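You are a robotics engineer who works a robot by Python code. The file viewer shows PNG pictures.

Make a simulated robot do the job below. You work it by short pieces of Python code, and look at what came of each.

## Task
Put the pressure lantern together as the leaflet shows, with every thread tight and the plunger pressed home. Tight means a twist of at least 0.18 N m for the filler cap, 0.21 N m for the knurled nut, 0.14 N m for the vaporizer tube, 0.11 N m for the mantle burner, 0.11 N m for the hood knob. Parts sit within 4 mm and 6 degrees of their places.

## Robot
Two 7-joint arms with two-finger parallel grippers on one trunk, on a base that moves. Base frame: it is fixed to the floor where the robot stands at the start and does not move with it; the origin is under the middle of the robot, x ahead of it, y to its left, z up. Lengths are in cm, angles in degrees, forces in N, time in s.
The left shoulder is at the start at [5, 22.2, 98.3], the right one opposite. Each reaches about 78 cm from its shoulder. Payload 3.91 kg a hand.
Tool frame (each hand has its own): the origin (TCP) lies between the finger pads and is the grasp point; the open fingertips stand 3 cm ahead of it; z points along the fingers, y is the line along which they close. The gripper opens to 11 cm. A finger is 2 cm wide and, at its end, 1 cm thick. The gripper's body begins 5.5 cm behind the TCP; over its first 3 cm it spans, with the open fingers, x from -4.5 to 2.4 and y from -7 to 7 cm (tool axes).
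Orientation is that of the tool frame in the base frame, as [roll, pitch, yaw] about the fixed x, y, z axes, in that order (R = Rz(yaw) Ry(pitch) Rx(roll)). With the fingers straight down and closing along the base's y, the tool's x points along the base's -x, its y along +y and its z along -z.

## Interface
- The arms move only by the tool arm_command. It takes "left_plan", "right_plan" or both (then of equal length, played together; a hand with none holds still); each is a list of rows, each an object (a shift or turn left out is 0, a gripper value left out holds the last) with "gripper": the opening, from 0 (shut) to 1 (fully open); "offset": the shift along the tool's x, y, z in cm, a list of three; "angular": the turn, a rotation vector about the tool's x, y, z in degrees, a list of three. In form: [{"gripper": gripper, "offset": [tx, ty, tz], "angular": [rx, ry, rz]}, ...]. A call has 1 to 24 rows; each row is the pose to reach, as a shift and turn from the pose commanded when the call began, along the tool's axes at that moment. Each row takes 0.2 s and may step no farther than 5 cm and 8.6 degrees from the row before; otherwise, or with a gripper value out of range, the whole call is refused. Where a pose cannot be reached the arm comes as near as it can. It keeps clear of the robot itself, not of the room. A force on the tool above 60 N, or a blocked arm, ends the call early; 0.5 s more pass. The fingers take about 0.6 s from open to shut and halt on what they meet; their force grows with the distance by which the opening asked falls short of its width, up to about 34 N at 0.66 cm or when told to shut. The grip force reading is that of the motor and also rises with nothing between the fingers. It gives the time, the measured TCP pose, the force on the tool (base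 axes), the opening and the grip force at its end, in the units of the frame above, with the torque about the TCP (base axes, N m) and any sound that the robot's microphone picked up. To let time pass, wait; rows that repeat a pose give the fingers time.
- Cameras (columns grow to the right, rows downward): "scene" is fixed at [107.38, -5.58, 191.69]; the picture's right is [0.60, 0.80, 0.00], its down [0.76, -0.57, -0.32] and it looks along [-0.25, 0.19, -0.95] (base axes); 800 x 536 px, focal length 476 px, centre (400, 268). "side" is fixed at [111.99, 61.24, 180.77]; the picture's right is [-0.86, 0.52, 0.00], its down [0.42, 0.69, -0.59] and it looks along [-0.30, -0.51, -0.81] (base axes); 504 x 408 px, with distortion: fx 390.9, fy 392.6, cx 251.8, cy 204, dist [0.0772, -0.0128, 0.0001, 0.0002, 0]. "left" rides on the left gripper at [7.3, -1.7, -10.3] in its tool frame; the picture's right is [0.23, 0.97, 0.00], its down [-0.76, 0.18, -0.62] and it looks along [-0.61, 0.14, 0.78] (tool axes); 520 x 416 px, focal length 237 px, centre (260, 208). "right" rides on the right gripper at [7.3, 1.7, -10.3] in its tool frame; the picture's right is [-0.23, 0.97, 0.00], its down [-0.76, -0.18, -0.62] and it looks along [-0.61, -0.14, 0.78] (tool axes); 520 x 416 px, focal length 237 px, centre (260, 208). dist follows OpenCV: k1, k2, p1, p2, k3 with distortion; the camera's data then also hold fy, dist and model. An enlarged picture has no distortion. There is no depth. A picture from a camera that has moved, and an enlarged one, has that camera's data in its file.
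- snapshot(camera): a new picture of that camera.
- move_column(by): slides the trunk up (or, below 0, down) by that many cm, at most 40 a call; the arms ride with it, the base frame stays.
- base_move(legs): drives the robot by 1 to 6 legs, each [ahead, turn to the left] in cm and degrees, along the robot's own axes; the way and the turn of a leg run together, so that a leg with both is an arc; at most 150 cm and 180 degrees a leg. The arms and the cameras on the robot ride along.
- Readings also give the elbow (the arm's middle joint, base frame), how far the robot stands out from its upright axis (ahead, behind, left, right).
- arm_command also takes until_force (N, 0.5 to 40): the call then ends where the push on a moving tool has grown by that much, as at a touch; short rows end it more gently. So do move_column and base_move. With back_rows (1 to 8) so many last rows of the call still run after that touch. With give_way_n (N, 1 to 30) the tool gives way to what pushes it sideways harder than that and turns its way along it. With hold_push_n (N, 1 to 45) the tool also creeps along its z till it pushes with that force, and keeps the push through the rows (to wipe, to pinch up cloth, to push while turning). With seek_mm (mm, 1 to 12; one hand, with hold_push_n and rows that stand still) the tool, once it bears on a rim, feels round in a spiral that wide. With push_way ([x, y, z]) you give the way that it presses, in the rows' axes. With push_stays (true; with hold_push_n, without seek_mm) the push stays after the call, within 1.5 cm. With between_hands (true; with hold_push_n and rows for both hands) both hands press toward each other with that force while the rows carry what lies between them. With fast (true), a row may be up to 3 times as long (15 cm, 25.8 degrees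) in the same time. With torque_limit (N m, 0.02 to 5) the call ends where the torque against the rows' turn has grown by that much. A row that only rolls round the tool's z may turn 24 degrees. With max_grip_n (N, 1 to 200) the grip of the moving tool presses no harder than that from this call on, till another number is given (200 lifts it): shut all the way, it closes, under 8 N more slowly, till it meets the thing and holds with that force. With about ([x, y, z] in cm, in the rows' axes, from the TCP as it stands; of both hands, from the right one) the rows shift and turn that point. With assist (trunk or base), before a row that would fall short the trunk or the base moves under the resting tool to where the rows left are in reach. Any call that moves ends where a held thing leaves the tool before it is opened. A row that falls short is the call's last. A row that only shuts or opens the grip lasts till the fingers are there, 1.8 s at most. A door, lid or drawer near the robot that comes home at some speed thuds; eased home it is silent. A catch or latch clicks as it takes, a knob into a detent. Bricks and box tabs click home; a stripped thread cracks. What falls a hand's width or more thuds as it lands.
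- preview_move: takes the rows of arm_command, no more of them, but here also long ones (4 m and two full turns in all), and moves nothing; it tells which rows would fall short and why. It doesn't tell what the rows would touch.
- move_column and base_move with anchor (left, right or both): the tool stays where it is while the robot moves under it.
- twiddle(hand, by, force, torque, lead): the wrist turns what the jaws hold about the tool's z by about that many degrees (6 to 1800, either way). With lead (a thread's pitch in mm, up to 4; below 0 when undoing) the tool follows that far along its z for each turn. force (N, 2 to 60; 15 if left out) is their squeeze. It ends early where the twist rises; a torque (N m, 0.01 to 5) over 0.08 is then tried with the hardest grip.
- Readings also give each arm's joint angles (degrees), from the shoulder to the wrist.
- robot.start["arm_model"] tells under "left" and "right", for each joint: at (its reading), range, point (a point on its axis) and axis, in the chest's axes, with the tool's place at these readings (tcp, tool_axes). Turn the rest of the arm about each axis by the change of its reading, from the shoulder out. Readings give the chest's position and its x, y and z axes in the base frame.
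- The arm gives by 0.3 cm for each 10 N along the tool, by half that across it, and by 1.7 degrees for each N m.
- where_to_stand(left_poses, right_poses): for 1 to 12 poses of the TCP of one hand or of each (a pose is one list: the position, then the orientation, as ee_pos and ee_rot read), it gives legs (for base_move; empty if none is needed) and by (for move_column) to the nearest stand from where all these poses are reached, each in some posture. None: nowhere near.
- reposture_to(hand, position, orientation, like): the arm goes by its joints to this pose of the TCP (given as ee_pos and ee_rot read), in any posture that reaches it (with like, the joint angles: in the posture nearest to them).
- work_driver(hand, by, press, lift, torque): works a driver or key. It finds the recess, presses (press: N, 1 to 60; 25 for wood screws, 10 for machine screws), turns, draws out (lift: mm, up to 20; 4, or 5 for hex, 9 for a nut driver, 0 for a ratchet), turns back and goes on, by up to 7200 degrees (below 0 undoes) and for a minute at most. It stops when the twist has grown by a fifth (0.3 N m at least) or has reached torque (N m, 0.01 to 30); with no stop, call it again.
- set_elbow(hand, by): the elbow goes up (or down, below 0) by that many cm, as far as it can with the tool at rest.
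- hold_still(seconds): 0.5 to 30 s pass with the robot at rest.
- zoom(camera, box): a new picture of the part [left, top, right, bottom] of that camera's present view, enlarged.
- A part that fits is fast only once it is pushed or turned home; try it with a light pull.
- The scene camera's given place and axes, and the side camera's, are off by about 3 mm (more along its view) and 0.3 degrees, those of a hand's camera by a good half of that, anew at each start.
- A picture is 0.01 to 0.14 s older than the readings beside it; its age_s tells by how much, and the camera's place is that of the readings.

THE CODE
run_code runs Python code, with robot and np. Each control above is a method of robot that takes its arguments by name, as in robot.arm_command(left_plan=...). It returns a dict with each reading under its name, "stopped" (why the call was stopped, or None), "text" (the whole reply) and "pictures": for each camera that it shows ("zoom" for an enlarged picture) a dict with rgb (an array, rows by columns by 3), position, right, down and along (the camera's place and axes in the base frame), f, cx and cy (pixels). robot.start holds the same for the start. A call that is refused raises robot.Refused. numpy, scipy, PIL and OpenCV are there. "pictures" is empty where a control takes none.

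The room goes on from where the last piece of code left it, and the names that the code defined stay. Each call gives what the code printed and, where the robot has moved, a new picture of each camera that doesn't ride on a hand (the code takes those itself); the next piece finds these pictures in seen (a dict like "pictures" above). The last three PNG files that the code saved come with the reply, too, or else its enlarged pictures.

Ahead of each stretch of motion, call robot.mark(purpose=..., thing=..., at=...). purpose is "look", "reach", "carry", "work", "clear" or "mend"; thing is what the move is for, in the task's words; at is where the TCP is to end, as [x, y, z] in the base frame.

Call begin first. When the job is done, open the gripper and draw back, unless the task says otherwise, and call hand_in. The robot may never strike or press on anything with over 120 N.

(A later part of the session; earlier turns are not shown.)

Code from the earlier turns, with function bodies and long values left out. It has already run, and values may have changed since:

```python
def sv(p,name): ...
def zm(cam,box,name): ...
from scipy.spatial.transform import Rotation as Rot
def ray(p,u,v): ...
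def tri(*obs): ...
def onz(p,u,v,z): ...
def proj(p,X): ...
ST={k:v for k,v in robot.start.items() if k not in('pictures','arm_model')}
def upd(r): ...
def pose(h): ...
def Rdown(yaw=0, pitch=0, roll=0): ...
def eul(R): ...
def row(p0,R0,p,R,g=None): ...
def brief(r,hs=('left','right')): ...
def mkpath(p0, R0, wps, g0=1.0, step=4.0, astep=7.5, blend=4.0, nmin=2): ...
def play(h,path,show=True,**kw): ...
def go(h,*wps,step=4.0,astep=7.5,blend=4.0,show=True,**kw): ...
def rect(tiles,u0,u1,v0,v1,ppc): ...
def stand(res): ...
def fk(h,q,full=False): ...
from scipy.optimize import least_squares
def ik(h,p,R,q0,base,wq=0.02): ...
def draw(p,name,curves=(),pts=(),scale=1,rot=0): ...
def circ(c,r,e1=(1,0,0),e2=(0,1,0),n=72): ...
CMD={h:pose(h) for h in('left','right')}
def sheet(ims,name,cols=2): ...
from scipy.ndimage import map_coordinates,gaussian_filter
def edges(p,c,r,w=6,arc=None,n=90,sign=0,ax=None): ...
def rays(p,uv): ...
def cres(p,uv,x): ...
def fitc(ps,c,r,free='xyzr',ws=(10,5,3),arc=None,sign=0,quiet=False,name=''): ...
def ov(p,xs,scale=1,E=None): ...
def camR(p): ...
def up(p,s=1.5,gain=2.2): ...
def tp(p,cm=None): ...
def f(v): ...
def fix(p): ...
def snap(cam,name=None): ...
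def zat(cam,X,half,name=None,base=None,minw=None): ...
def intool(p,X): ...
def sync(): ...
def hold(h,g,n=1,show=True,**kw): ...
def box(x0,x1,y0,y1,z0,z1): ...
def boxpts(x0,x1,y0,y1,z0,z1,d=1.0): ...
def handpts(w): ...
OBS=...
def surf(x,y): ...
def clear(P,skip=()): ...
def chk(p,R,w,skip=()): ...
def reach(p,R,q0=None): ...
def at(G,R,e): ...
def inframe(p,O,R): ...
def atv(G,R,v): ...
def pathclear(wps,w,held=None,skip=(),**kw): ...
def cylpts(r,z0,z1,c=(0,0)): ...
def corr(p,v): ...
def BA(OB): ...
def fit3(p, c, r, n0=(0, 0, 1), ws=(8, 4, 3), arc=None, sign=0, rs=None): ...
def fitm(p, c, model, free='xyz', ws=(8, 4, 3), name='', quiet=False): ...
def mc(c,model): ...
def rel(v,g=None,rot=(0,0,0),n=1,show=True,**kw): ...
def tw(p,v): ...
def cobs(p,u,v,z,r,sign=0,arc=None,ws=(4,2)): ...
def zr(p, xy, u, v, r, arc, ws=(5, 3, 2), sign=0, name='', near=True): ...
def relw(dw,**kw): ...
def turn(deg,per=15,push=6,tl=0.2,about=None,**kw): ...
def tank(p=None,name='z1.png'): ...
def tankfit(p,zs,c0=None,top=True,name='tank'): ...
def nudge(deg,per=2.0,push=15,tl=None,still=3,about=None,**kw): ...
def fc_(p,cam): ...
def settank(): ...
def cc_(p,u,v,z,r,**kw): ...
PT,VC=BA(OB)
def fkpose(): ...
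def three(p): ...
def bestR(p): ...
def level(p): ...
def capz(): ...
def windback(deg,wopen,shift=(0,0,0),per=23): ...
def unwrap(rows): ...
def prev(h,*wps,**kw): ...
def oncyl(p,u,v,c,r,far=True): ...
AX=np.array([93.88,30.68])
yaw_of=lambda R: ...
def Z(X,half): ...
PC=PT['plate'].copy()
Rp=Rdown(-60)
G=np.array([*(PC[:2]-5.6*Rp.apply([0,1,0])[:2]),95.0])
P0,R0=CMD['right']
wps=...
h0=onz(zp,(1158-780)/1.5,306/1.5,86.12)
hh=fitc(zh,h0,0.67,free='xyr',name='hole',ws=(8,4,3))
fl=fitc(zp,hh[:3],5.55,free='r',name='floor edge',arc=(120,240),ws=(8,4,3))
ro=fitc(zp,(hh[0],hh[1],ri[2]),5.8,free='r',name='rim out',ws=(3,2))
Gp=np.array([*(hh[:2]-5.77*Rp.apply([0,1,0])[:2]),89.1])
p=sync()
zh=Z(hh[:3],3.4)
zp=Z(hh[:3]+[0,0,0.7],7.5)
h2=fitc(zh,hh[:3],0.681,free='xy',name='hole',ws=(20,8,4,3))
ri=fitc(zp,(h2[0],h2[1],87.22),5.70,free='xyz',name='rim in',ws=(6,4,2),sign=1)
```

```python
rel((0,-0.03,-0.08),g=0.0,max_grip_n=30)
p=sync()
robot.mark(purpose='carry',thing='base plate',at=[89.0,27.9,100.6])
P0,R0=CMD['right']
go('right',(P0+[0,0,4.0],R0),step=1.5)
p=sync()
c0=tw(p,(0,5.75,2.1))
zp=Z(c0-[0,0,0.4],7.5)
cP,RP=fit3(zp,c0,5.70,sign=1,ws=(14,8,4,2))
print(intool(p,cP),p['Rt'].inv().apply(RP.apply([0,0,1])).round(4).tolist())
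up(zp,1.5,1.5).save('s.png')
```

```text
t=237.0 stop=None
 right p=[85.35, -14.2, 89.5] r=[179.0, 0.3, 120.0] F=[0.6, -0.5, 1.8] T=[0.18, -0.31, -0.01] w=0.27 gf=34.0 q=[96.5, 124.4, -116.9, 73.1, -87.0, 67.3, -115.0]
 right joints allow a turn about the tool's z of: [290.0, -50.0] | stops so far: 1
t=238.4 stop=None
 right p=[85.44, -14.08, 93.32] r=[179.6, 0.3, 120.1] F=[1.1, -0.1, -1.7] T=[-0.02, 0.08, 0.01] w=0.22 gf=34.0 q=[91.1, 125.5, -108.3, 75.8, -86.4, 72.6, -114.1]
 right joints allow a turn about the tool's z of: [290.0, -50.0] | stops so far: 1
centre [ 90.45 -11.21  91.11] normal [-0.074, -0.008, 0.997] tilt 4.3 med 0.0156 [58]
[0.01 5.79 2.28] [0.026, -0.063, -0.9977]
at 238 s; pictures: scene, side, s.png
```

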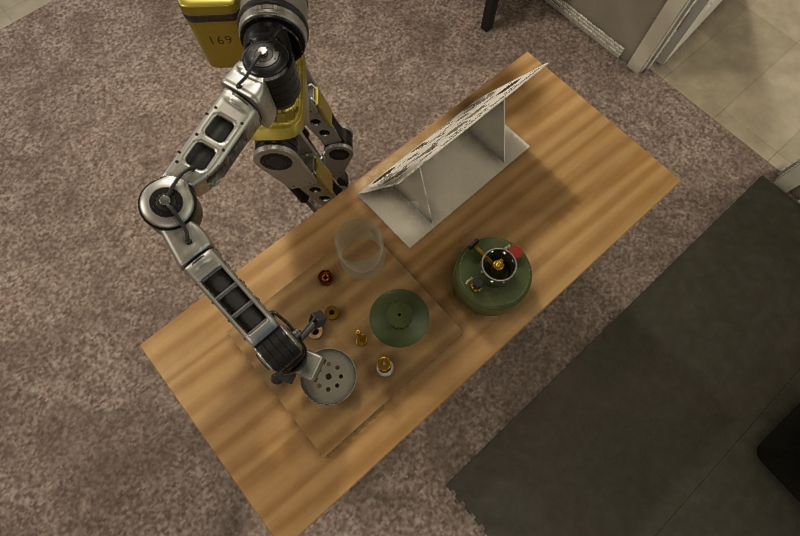

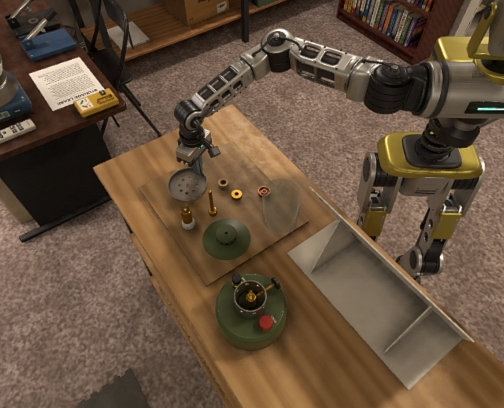

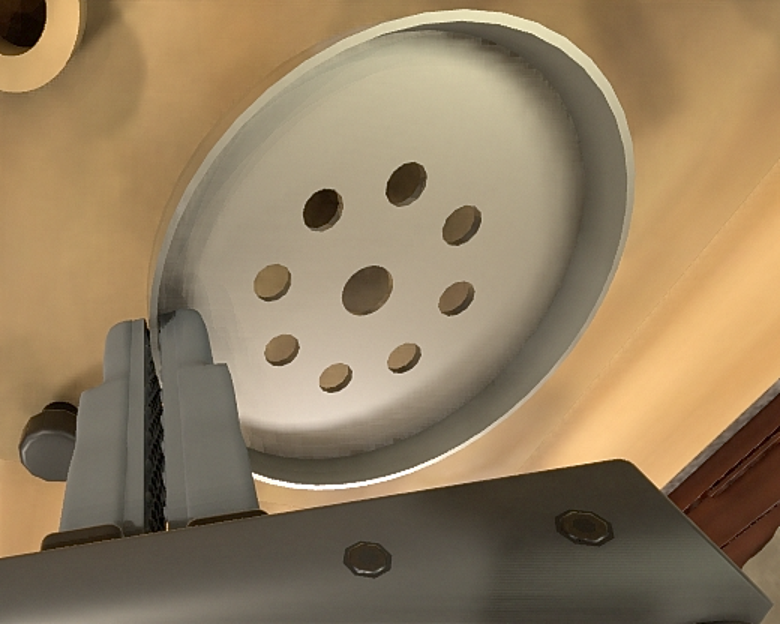

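```python
def fitpose(pics,c,R,circs,ws=(8,4,2),free=6,quiet=False):
    # circs: list of (centre in part frame, r, arc, sign); R: part frame
    c=np.array(c,float)
    if isinstance(pics,dict): pics=[pics]
    for w in ws:
        E=[]
        for q in pics:
            pp=inframe(q,c,R)
            if '_g' not in q: q['_g']=gaussian_filter(q['rgb'].astype(np.float32),(1,1,0))
            pp['_g']=q['_g']
            E.append([edges(pp,np.array(m[0],float),m[1],w,m[2],n=(90 if m[1]>1.5 else 30),sign=m[3]) for m in circs])
        def f(v):
            v=np.r_[v,np.zeros(6-len(v))];o=[]
            for q,Eq in zip(pics,E):
                p2=inframe(q,c+v[:3],R*Rot.from_rotvec(v[3:]))
                o+=[cres(p2,e,[*m[0],m[1]]) for e,m in zip(Eq,circs) if len(e)]
            return np.concatenate(o)
        s=least_squares(f,np.zeros(free),loss='cauchy',f_scale=0.01);v=np.r_[s.x,np.zeros(6-free)];c=c+v[:3];R=R*Rot.from_rotvec(v[3:])
    n=R.apply([0,0,1])
    if not quiet: print('centre',c.round(3).tolist(),'normal deg',np.degrees(n[:2]).round(2),'med %.4f'%np.median(abs(s.fun)),'p80 %.4f'%np.percentile(abs(s.fun),80),[len(e) for e in E[0]])
    return c,R
def ovp(q,c,R,circs,scale=1.5):
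    return ov(inframe(q,c,R),[[*m[0],m[1]] for m in circs],scale)
# hole pattern from the flat picture (zh is the last flat zoom)
print(zh['f'])
hs=[]
import itertools
a=np.radians(np.arange(0,360,0.5))
def prof(rr):
    uv=proj(zh,np.stack([h2[0]+rr*np.cos(a),h2[1]+rr*np.sin(a),86.12+0*a],1))
    im=zh['rgb'].astype(float);v=map_coordinates(im[...,0]-im[...,2],[uv[:,1],uv[:,0]],order=1);return v
v=prof(2.6);ph=np.degrees(np.angle((v*np.exp(8j*a)).sum()))/8;print(ph)
for k in range(8):
    an=np.radians(ph+45*k)
    try:
        x=fitc(zh,(h2[0]+2.6*np.cos(an),h2[1]+2.6*np.sin(an),86.12),0.47,free='xyr',ws=(12,6,3),quiet=True)
        print(k,round(np.hypot(x[0]-h2[0],x[1]-h2[1]),3),round(np.degrees(np.arctan2(x[1]-h2[1],x[0]-h2[0]))%360,1),round(x[3],3))
    except Exception as e: print(k,e)
```

```text
874.0
9.539106983646587
0 2.599 9.1 0.487
1 2.599 54.1 0.486
2 2.601 99.1 0.486
3 2.602 144.1 0.486
4 2.599 189.1 0.486
5 2.601 234.2 0.486
6 2.605 279.1 0.486
7 2.604 324.1 0.486
at 238 s; pictures: none, as the robot has not moved
```

```python
MPLATE=[((0,0,0),0.681,None,0)]+[((2.6*np.cos(np.radians(45*k)),2.6*np.sin(np.radians(45*k)),0),0.486,None,0) for k in range(8)]
c0=onz(zp,367/1.5,290/1.5,p['tcp'][2]-3.2)
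zh2=Z(c0,3.6)
R0p=Rot.from_euler('z',9.1,degrees=True)
cP,RP=fitpose(zh2,c0,R0p,MPLATE,ws=(14,10,6,3,2))
cP2,RP2=fitpose(zp,cP,RP,MPLATE+[((0,0,1.08),5.70,(100,300),1),((0,0,1.08),5.93,(100,300),0)],ws=(5,3,2))
sheet([ovp(zh2,cP,RP,MPLATE),ovp(zp,cP2,RP2,MPLATE+[((0,0,1.08),5.70),((0,0,1.08),5.93),((0,0,0),5.7)])],'s.png')
for c_,R_ in((cP,RP),(cP2,RP2)): print(intool(p,c_),np.degrees(p['Rt'].inv().apply(R_.apply([0,0,1]))[:2]))
```

```text
centre [90.23, -11.363, 89.525] normal deg [5.73 3.98] med 0.0038 p80 0.0058 [30, 30, 30, 30, 30, 30, 30, 30, 30]
centre [90.253, -11.376, 89.481] normal deg [5.66 3.99] med 0.0071 p80 0.0138 [30, 30, 30, 30, 30, 30, 30, 30, 30, 50, 50]
[-0.01  5.51  3.86] [0.34 7.25]
[-0.04  5.53  3.91] [0.39 7.2 ]
at 238 s; pictures: s.png
```

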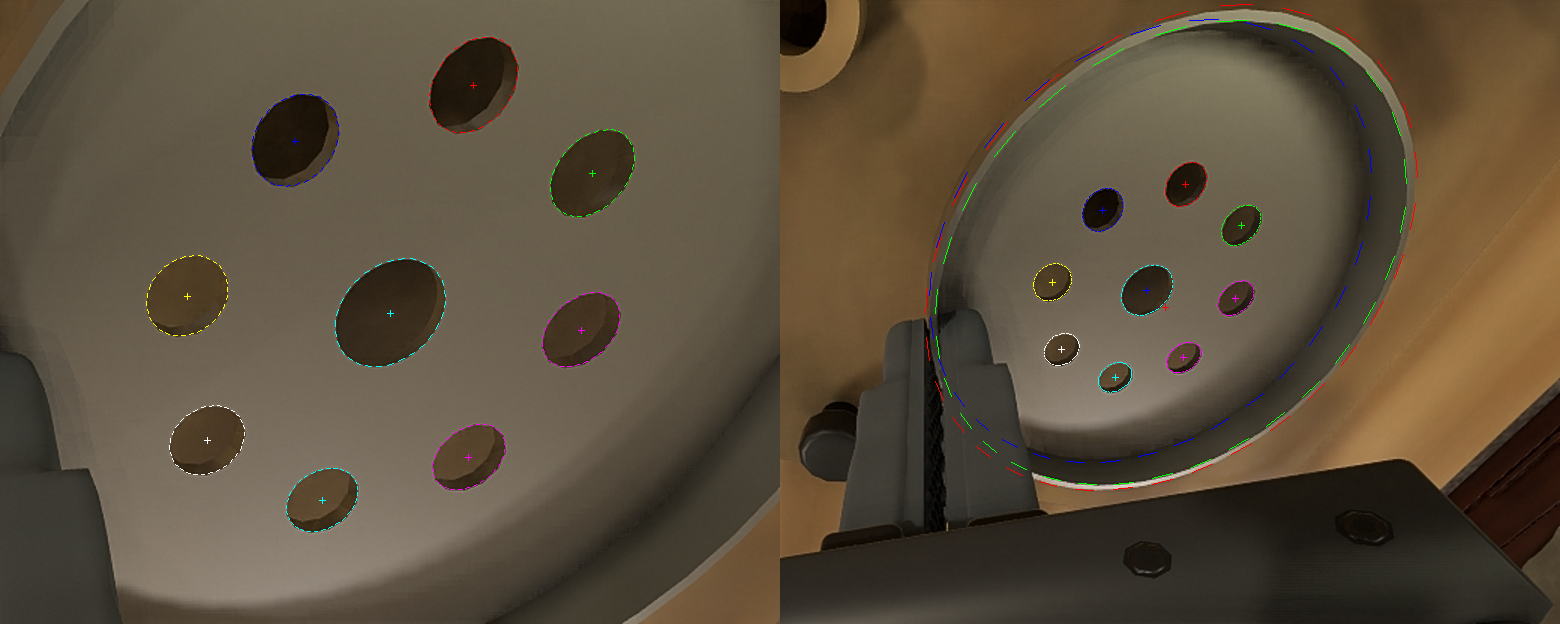

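```python
HP=intool(p,cP); RrelP=p['Rt'].inv()*RP
def level(Rhand,Rrel):
    n=(Rhand*Rrel).apply([0,0,1]);ax=np.cross(n,[0,0,1]);s=np.linalg.norm(ax)
    return Rot.from_rotvec(ax/max(s,1e-9)*np.arcsin(s))*Rhand
RL=level(Rdown(-60),RrelP)
wps=[(atv((90.3,-11.3,101.5),RL,HP),RL),(atv((AX[0],AX[1]-6,102.5),RL,HP),RL),(atv((*AX,102.3),RL,HP),RL),(atv((*AX,100.9),RL,HP),RL)]
held=HP+RrelP.apply(np.vstack([circ((0,0,-0.2),r_,n=24) for r_ in (1,2,3,4,5,5.8)]+[circ((0,0,1.1),5.93,n=24)]))
del OBS['plate']
print(pathclear(wps,0.3,held=held,blend=3),prev('right',*wps,blend=3),wps[-1][0])
go('right',*wps,blend=3)
print(ST['right_elbow'])
p=sync()
zh2=Z(tw(p,HP),3.6)
cP,RP=fitpose(zh2,tw(p,HP),p['Rt']*RrelP,MPLATE,ws=(8,6,3,2))
print(intool(p,cP),np.degrees(p['Rt'].inv().apply(RP.apply([0,0,1]))[:2]))
sheet([up(p,1.5,1.5),ov(zh2,[[*AX,99.61,0.297],[*AX,98.45,0.55],[*AX,96.75,1.07]],1.5)],'s.png')
```

```text
16 rows: every row is in reach
(1.0, 'stem', array([ 88.7,  27.7, 104. ])) True [ 88.72  27.69 104.03]
t=242.1 stop=None
 right p=[88.55, 27.57, 104.02] r=[172.7, -0.1, 120.0] F=[0.6, -0.1, -1.6] T=[-0.03, 0.07, -0.02] w=0.23 gf=34.1 q=[77.8, 82.4, -74.3, 92.4, -95.5, 87.7, -54.2]
 right joints allow a turn about the tool's z of: [220.0, -110.0] | stops so far: 1
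[73.13, 1.19, 121.12]
centre [93.769, 30.377, 100.938] normal deg [0.16 0.19] med 0.0035 p80 0.0066 [30, 30, 30, 30, 30, 30, 30, 30, 30]
[-0.01  5.51  3.89] [0.4 7.5]
at 242 s; pictures: scene, side, s.png
```

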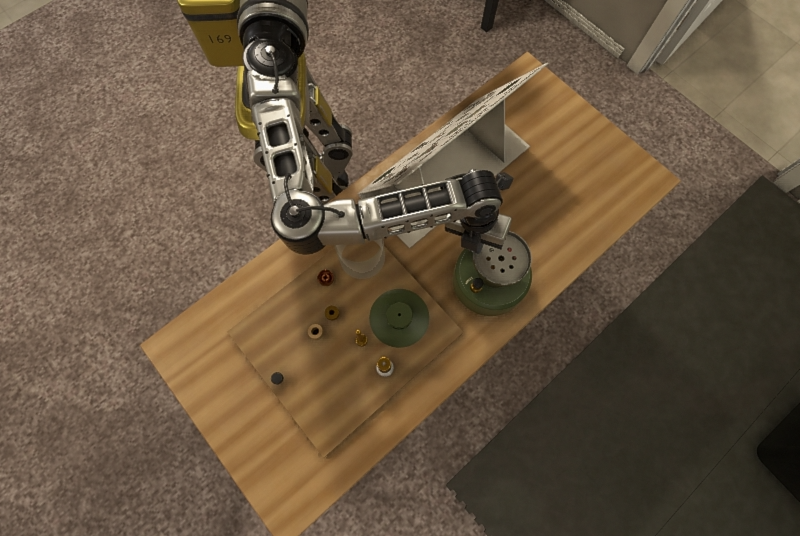

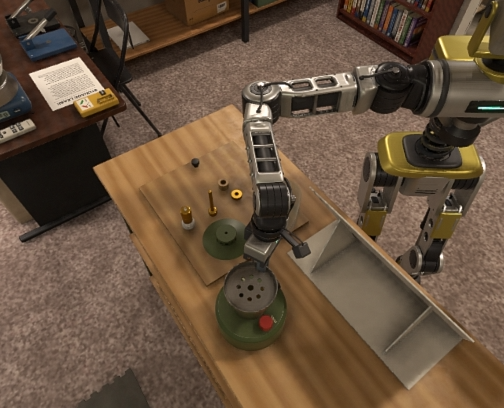

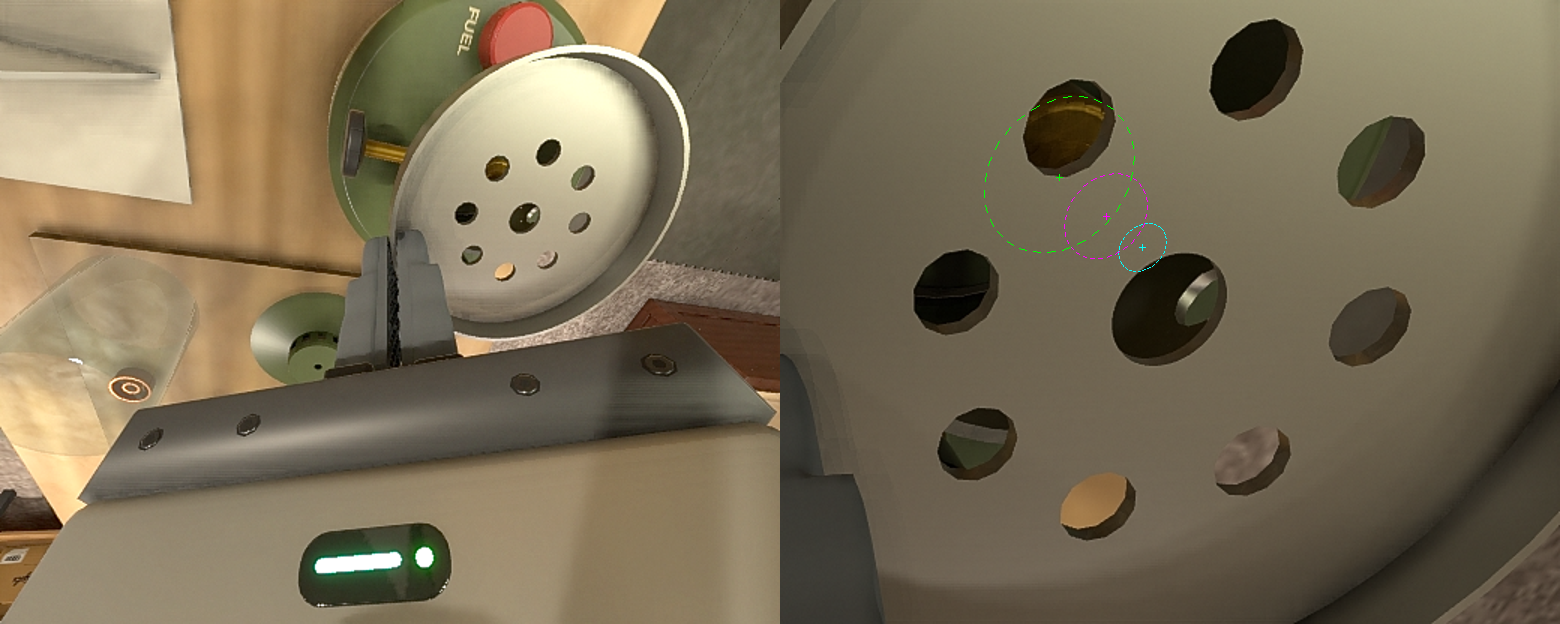

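```python
HP=intool(p,cP); RrelP=p['Rt'].inv()*RP
P0,R0=CMD['right']
go('right',(P0+[AX[0]-cP[0],AX[1]-cP[1],99.95-cP[2]],R0),step=0.5,until_force=2)
p=sync()
zh2=Z(tw(p,HP),3.6)
cP,RP=fitpose(zh2,tw(p,HP),p['Rt']*RrelP,MPLATE,ws=(5,3,2))
print(intool(p,cP))
zb=Z((*AX,99.7),1.8)
sheet([up(zb,1.5,2),ov(zb,[[*AX,99.61,0.297],[*AX,98.45,0.55],[*cP,0.681]],1.5)],'s.png')
```

```text
t=243.4 stop=None
 right p=[88.83, 27.87, 102.88] r=[172.9, -0.2, 120.1] F=[0.2, 1.2, -1.1] T=[-0.05, 0.06, 0.01] w=0.23 gf=33.9 q=[76.7, 81.4, -74.9, 91.4, -96.0, 86.1, -54.2]
 right joints allow a turn about the tool's z of: [220.0, -110.0] | stops so far: 1
centre [93.949, 30.815, 99.802] normal deg [0.24 0.16] med 0.0039 p80 0.0060 [30, 30, 30, 30, 30, 30, 30, 30, 30]
[-0.01  5.51  3.89]
at 243 s; pictures: scene, side, s.png
```

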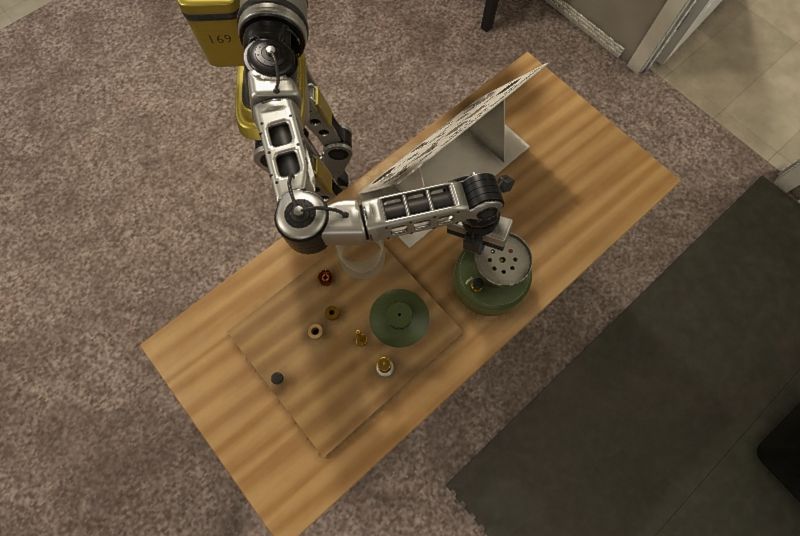

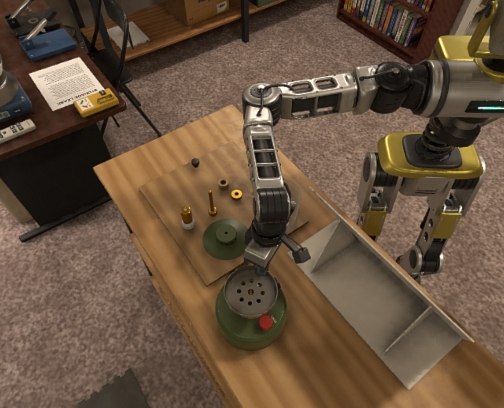

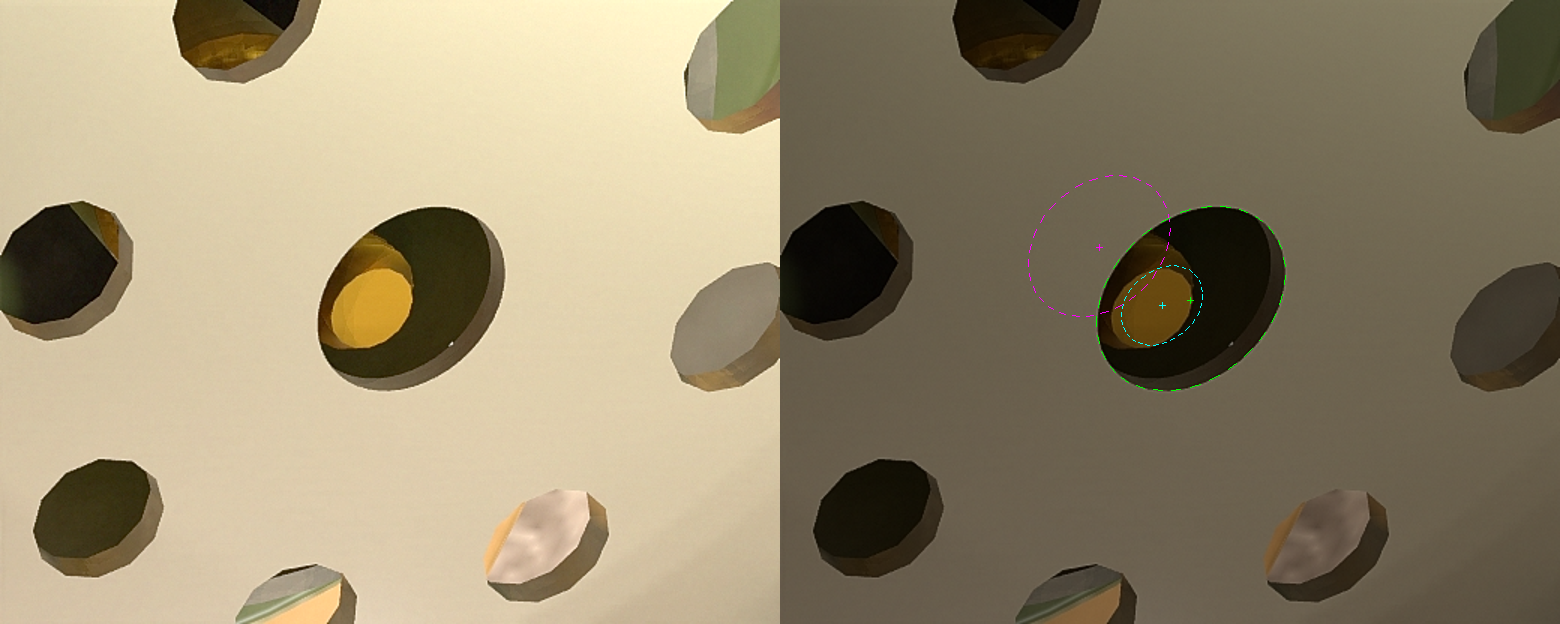

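```python
s0=onz(zb,372/1.5,308/1.5,99.61)
s=fitc(zb,s0,0.297,free='xy',name='stud top',ws=(5,3))
P0,R0=CMD['right']
dxy=np.array([s[0]-cP[0],s[1]-cP[1],0]);print(dxy)
go('right',(P0+dxy+[0,0,-0.3],R0),(P0+dxy+[0,0,-2.6],R0),step=0.35,blend=0.1,until_force=2.5)
p=sync()
zh2=Z(tw(p,HP),3.6)
cP,RP=fitpose(zh2,tw(p,HP),p['Rt']*RrelP,MPLATE,ws=(5,3,2))
print(intool(p,cP))
zb=Z((*AX,98.7),2.2)
s=fitc(zb,s[:3],0.297,free='xy',name='stud top',ws=(20,10,5,3))
sheet([up(zb,1.5,2),ov(zb,[s,[s[0],s[1],98.45,0.55],[*cP,0.681]],1.5)],'s.png')
```

```text
stud top x 93.811 y 30.643 z 99.610 r 0.297 n [90] med 0.001
[-0.14 -0.17  0.  ]
t=245.8 stop=stopped in row 10 (right hand): the force on the tool changed by as much as was asked; the commanded pose now lies on the row's line, as far along as the tool got
 right p=[88.66, 27.74, 100.8] r=[172.8, -0.2, 120.0] F=[1.0, 0.0, -1.5] T=[-0.07, 0.07, 0.0] w=0.22 gf=34.5 q=[74.1, 81.7, -75.9, 91.9, -96.4, 82.4, -53.7]
 right joints allow a turn about the tool's z of: [220.0, -110.0] | stops so far: 1 | stopped in row 10 (right hand): the force on the tool changed by as much as was asked; the commanded pose now lies on the row's line, as far along as the tool got
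centre [93.85, 30.825, 97.733] normal deg [ 0.01 -0.01] med 0.0042 p80 0.0068 [28, 30, 30, 30, 30, 30, 30, 30, 30]
[-0.02  5.52  3.86]
stud top x 93.912 y 30.782 z 99.610 r 0.297 n [90] med 0.002
at 246 s; pictures: scene, side, s.png
```

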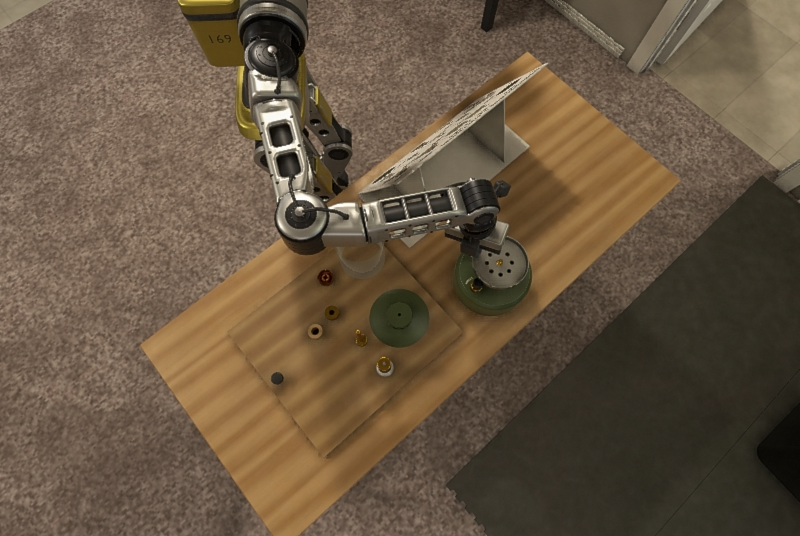

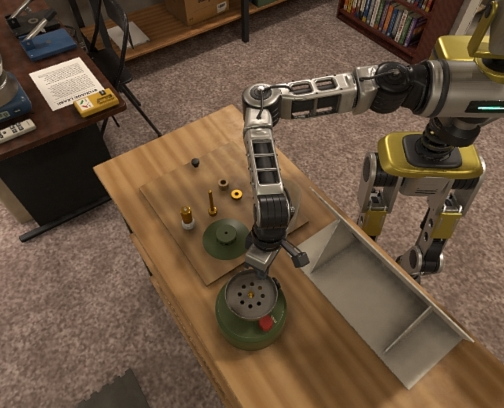

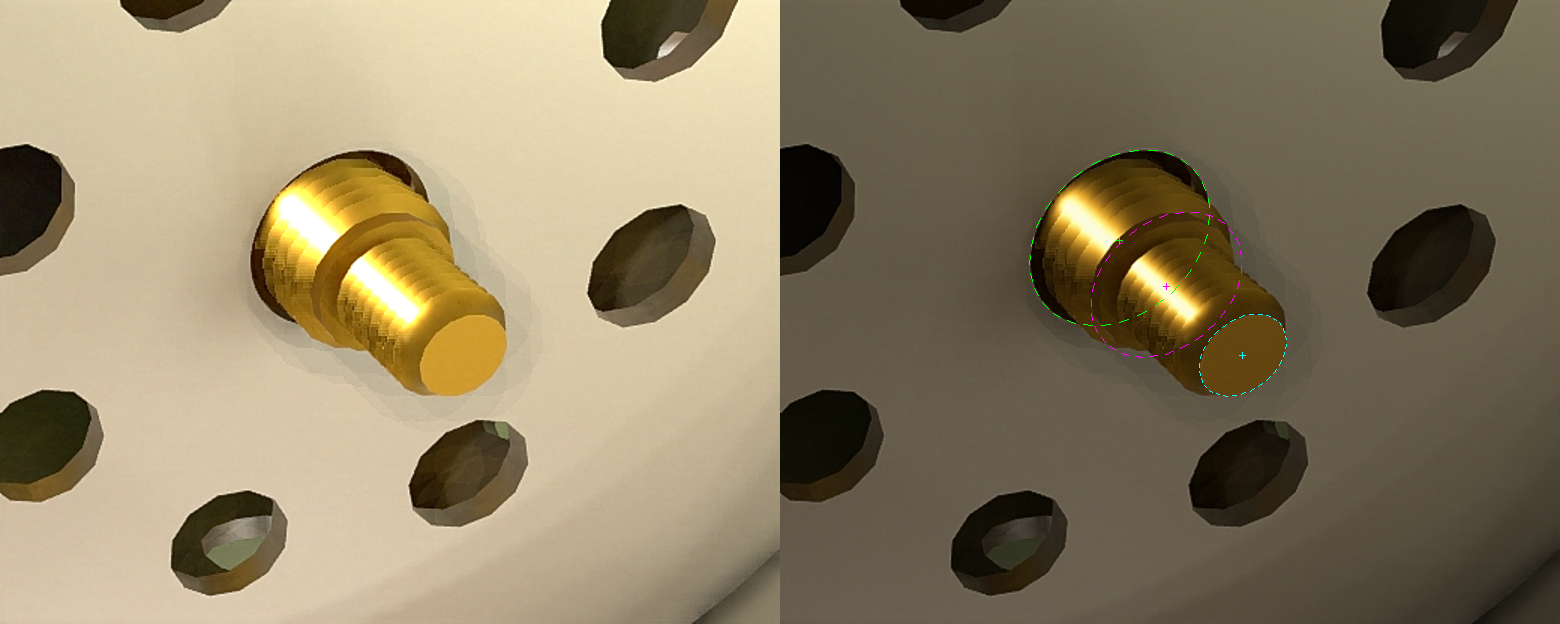

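```python
NC=PT['nut'].copy()
Rn=Rdown(-20)
P0,R0=CMD['right']
OBS['plate']=(AX[0],AX[1],5.95,98.7)
wps=[(P0+R0.apply([0,0,-2.2]),R0,0.17),(P0+[-1,-2,5],Rdown(-56),0.25),((81,6,104.5),Rdown(-28),0.45),((NC[0],NC[1],100),Rn,0.45),((NC[0],NC[1],93.5),Rn,0.45)]
print(pathclear(wps,5,skip=('plate','collar'),blend=3),prev('right',*wps,blend=3),chk(np.array([NC[0],NC[1],89.1]),Rn,5,skip=('nut',)))
robot.mark(purpose='clear',thing='base plate',at=[float(v) for v in P0+[-1,-2,5]])
rel(R0.inv().apply([0,0,-0.08]),g=0.17,show=False)
CMD['right']=(P0+[0,0,-0.08],R0)
robot.mark(purpose='reach',thing='knurled nut',at=[float(NC[0]),float(NC[1]),89.15])
go('right',*wps,blend=3)
print(ST['right_elbow'])
p=sync()
zn=Z(NC-[0,0,0.4],2.4)
zs1=zat('side',(*AX,96),9)
sheet([up(p,1.5,1.5),up(zn,1.5,1.5),up(zs1,1.5,1.2)],'s.png')
```

```text
13 rows: every row is in reach
(1.3, 'stem', array([ 88.5,  27.7, 102.7])) True ((np.float64(0.81347555300057), 'plunger'), np.float64(8.549999999999997), np.float64(0.04999999999999716))
t=249.5 stop=None
 right p=[78.78, -2.97, 93.54] r=[179.8, 0.1, 160.2] F=[-0.4, -0.6, -0.1] T=[0.0, 0.02, 0.02] w=4.93 gf=0.0 q=[82.4, 130.4, -107.0, 107.8, -92.2, 66.7, -127.1]
 right joints allow a turn about the tool's z of: [300.0, -40.0] | stops so far: 1
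[55.36, -15.83, 123.94]
at 250 s; pictures: scene, side, s.png
```

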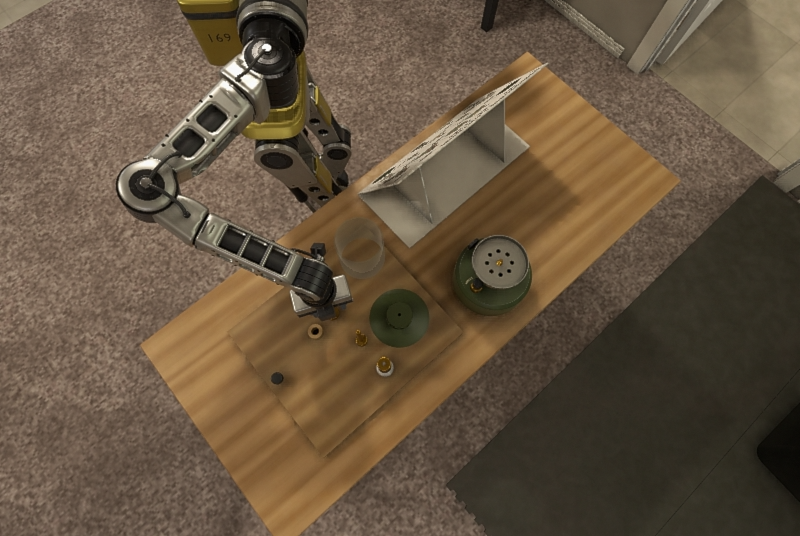

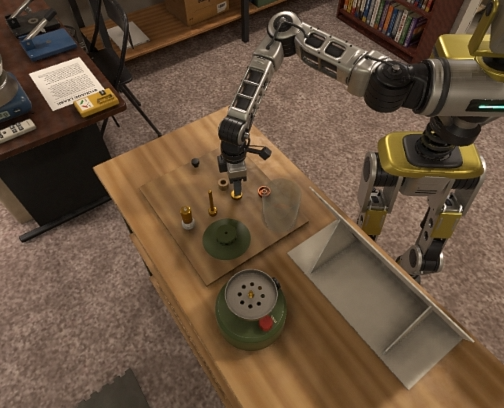

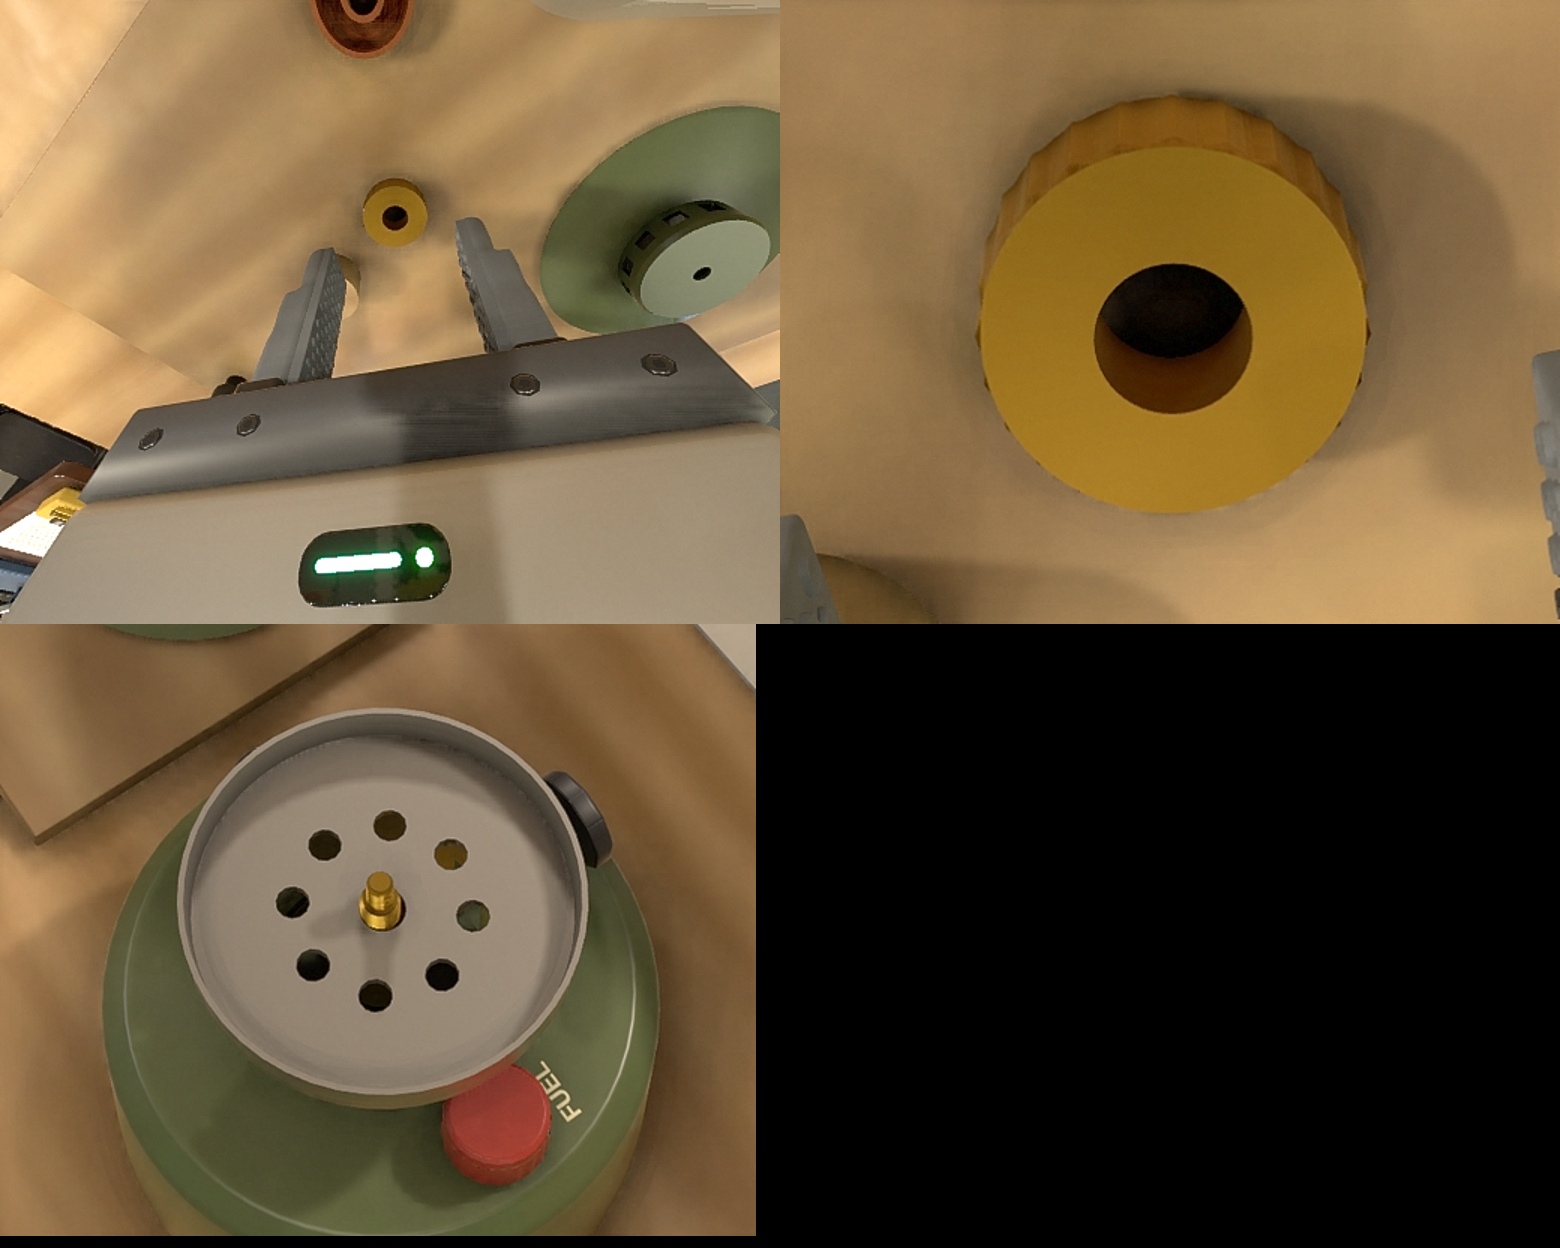

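```python
n0=onz(zn,(1173-780)/1.5,338/1.5,87.0)
ni=fitc(zn,n0,0.62,free='xyr',name='nut hole',ws=(6,3))
no=fitc(zn,ni[:3],1.52,free='r',name='nut out',ws=(6,3))
nb=fitc(zn,(ni[0],ni[1],86.0),ni[3],free='z',arc=(135,225),name='hole bottom',ws=(10,5,3))
ov(zn,[ni,no,nb,[nb[0],nb[1],nb[2],no[3]]],1.5).save('o.png')
print(intool(p,ni),p['tcp'])
```

```text
nut hole x 78.712 y -3.001 z 87.000 r 0.661 n [90] med 0.001
nut out x 78.712 y -3.001 z 87.000 r 1.607 n [90] med 0.002
hole bottom x 78.712 y -3.001 z 85.883 r 0.661 n [22] med 0.002
[ 0.05 -0.05  6.63] [78.77 -2.99 93.63]
at 250 s; pictures: o.png
```

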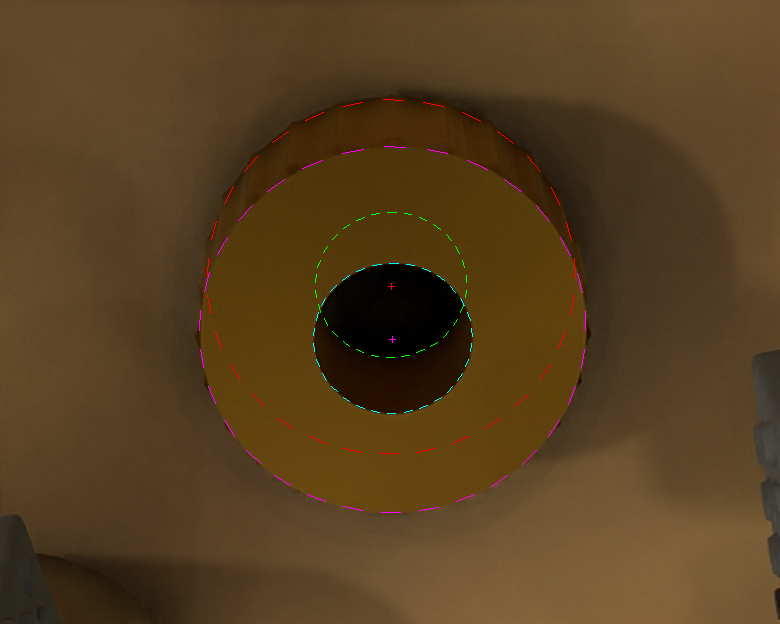

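```python
P0,R0=CMD['right']
Gn=np.array([ni[0],ni[1],87.0+2.15])
go('right',(Gn+[0,0,1.2],Rn,0.39),step=2)
go('right',(Gn,Rn,0.39),step=0.5,until_force=2.5)
p=sync()
zn=Z(ni[:3]-[0,0,0.4],2.6)
MNUT=[((0,0,0),0.661,None,0),((0,0,0),1.607,None,0),((0,0,-1.115),0.661,(140,220),0)]
n2=fitc(zn,ni[:3],0.661,free='xy',ws=(30,15,6,3))
cN,RN=fitpose(zn,n2[:3],Rot.identity(),MNUT,ws=(8,5,3),free=3)
print(intool(p,cN))
ovp(zn,cN,RN,MNUT).save('o.png')
```

```text
t=250.8 stop=None
 right p=[78.6, -3.21, 90.17] r=[179.9, -0.1, 159.7] F=[1.2, -0.9, -0.2] T=[0.0, -0.05, -0.02] w=4.29 gf=0.1 q=[84.2, 128.1, -114.0, 105.1, -94.1, 61.4, -126.4]
 right joints allow a turn about the tool's z of: [300.0, -40.0] | stops so far: 1
t=251.9 stop=None
 right p=[78.54, -3.16, 88.93] r=[179.8, -0.1, 159.7] F=[-0.6, -0.5, 0.4] T=[0.04, 0.05, 0.0] w=4.29 gf=0.1 q=[84.6, 126.8, -116.4, 104.1, -94.6, 59.3, -125.8]
 right joints allow a turn about the tool's z of: [300.0, -40.0] | stops so far: 1
 x 78.681 y -3.033 z 87.000 r 0.661 n [90] med 0.002
centre [78.691, -3.04, 86.978] normal deg [0. 0.] med 0.0017 p80 0.0031 [30, 90, 6]
[0.03 0.08 2.04]
at 252 s; pictures: scene, side, o.png
```

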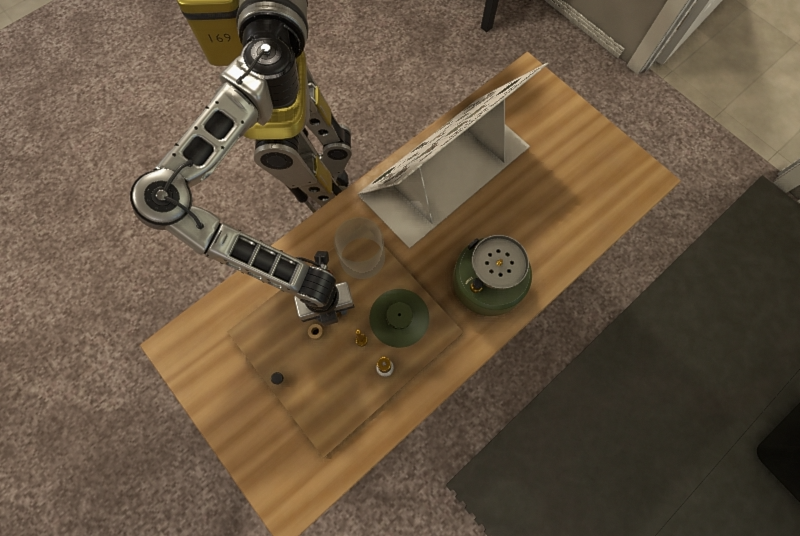

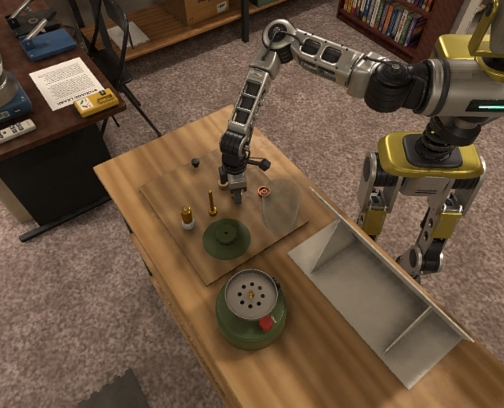

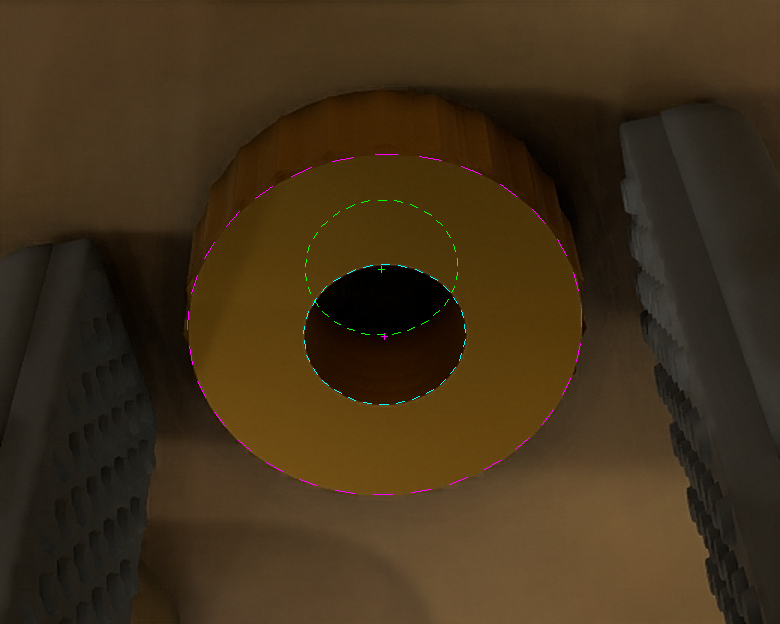

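```python
rel((0.02,0.05,-0.12),g=0.0,max_grip_n=15)
p=sync()
zn=Z(cN-[0,0,0.4],2.6)
cN,RN=fitpose(zn,cN,Rot.identity(),MNUT,ws=(12,8,5,3),free=5)
HN=intool(p,cN);print(HN)
robot.mark(purpose='carry',thing='knurled nut',at=[float(AX[0]),float(AX[1]),101.5])
del OBS['nut']
Ry=Rdown(25)
P0,R0=CMD['right']
wps=[(P0+[0,0,6],R0),((81,2,103),Rdown(-12)),((*(AX[:2]+[-1.2,-2.4]),105.2),Rdown(22)),(atv((*AX,102.4),Ry,HN),Ry),(atv((*AX,101.5),Ry,HN),Ry)]
print(pathclear(wps,3.2,held=cylpts(1.6,2.1,3.3),blend=2.5),prev('right',*wps,blend=2.5))
```

```text
t=252.8 stop=None
 right p=[78.76, -3.16, 89.23] r=[-179.7, 0.0, 159.6] F=[0.1, -0.6, 0.6] T=[-0.04, 0.02, 0.0] w=3.1 gf=9.4 q=[84.3, 126.6, -116.0, 104.2, -94.6, 59.8, -125.6]
 right joints allow a turn about the tool's z of: [300.0, -40.0] | stops so far: 1
centre [78.564, -3.081, 86.973] normal deg [0.12 0.25] med 0.0021 p80 0.0046 [30, 88, 6]
[ 0.05 -0.01  2.19]
14 rows: every row is in reach
(0.8, 'stem', array([ 93.9,  30.7, 103.7])) True
at 253 s; pictures: scene, side, 529_zoom.png
```

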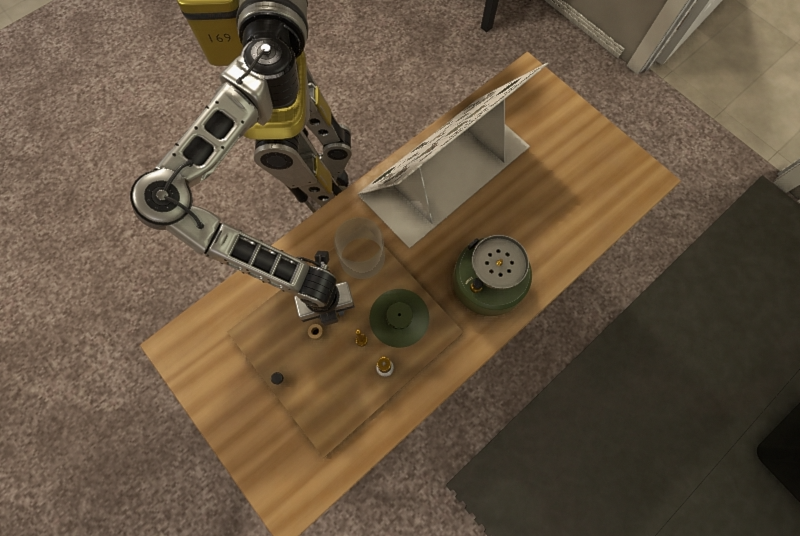

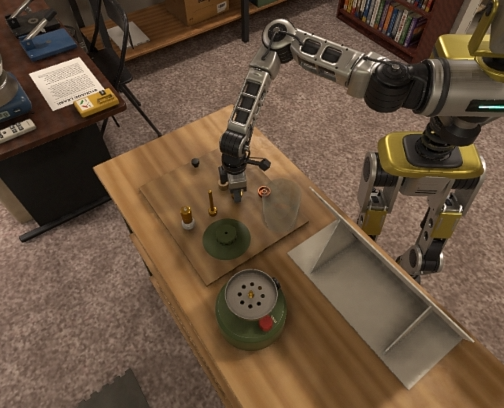

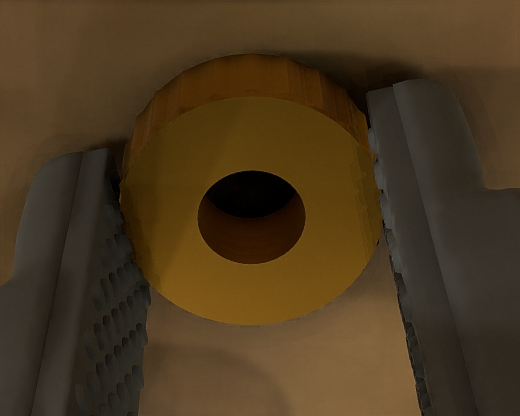

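```python
go('right',*wps,blend=2.5)
print(ST['right_elbow'])
p=sync()
zn=Z(tw(p,HN)-[0,0,0.4],2.6)
cN,RN=fitpose(zn,tw(p,HN),Rot.identity(),MNUT,ws=(8,5,3),free=5)
HN=intool(p,cN);print(HN)
zh2=Z((*AX,97.6),4)
sheet([up(p,1.5,1.5),ovp(zh2,np.array([*AX,97.62]),RP,MPLATE)],'s.png')
```

```text
t=256.2 stop=None
 right p=[93.72, 30.77, 104.0] r=[179.8, 0.2, -154.9] F=[0.5, 0.1, -0.6] T=[0.0, -0.03, 0.01] w=3.07 gf=13.4 q=[80.3, 66.0, -73.1, 64.4, -97.1, 95.2, -151.5]
 right joints allow a turn about the tool's z of: [320.0, -20.0] | stops so far: 1
[75.23, 8.84, 120.34]
centre [93.977, 30.849, 101.611] normal deg [-0.31 -0.37] med 0.0018 p80 0.0037 [30, 90, 6]
[ 0.04 -0.    2.2 ]
at 256 s; pictures: scene, side, s.png
```

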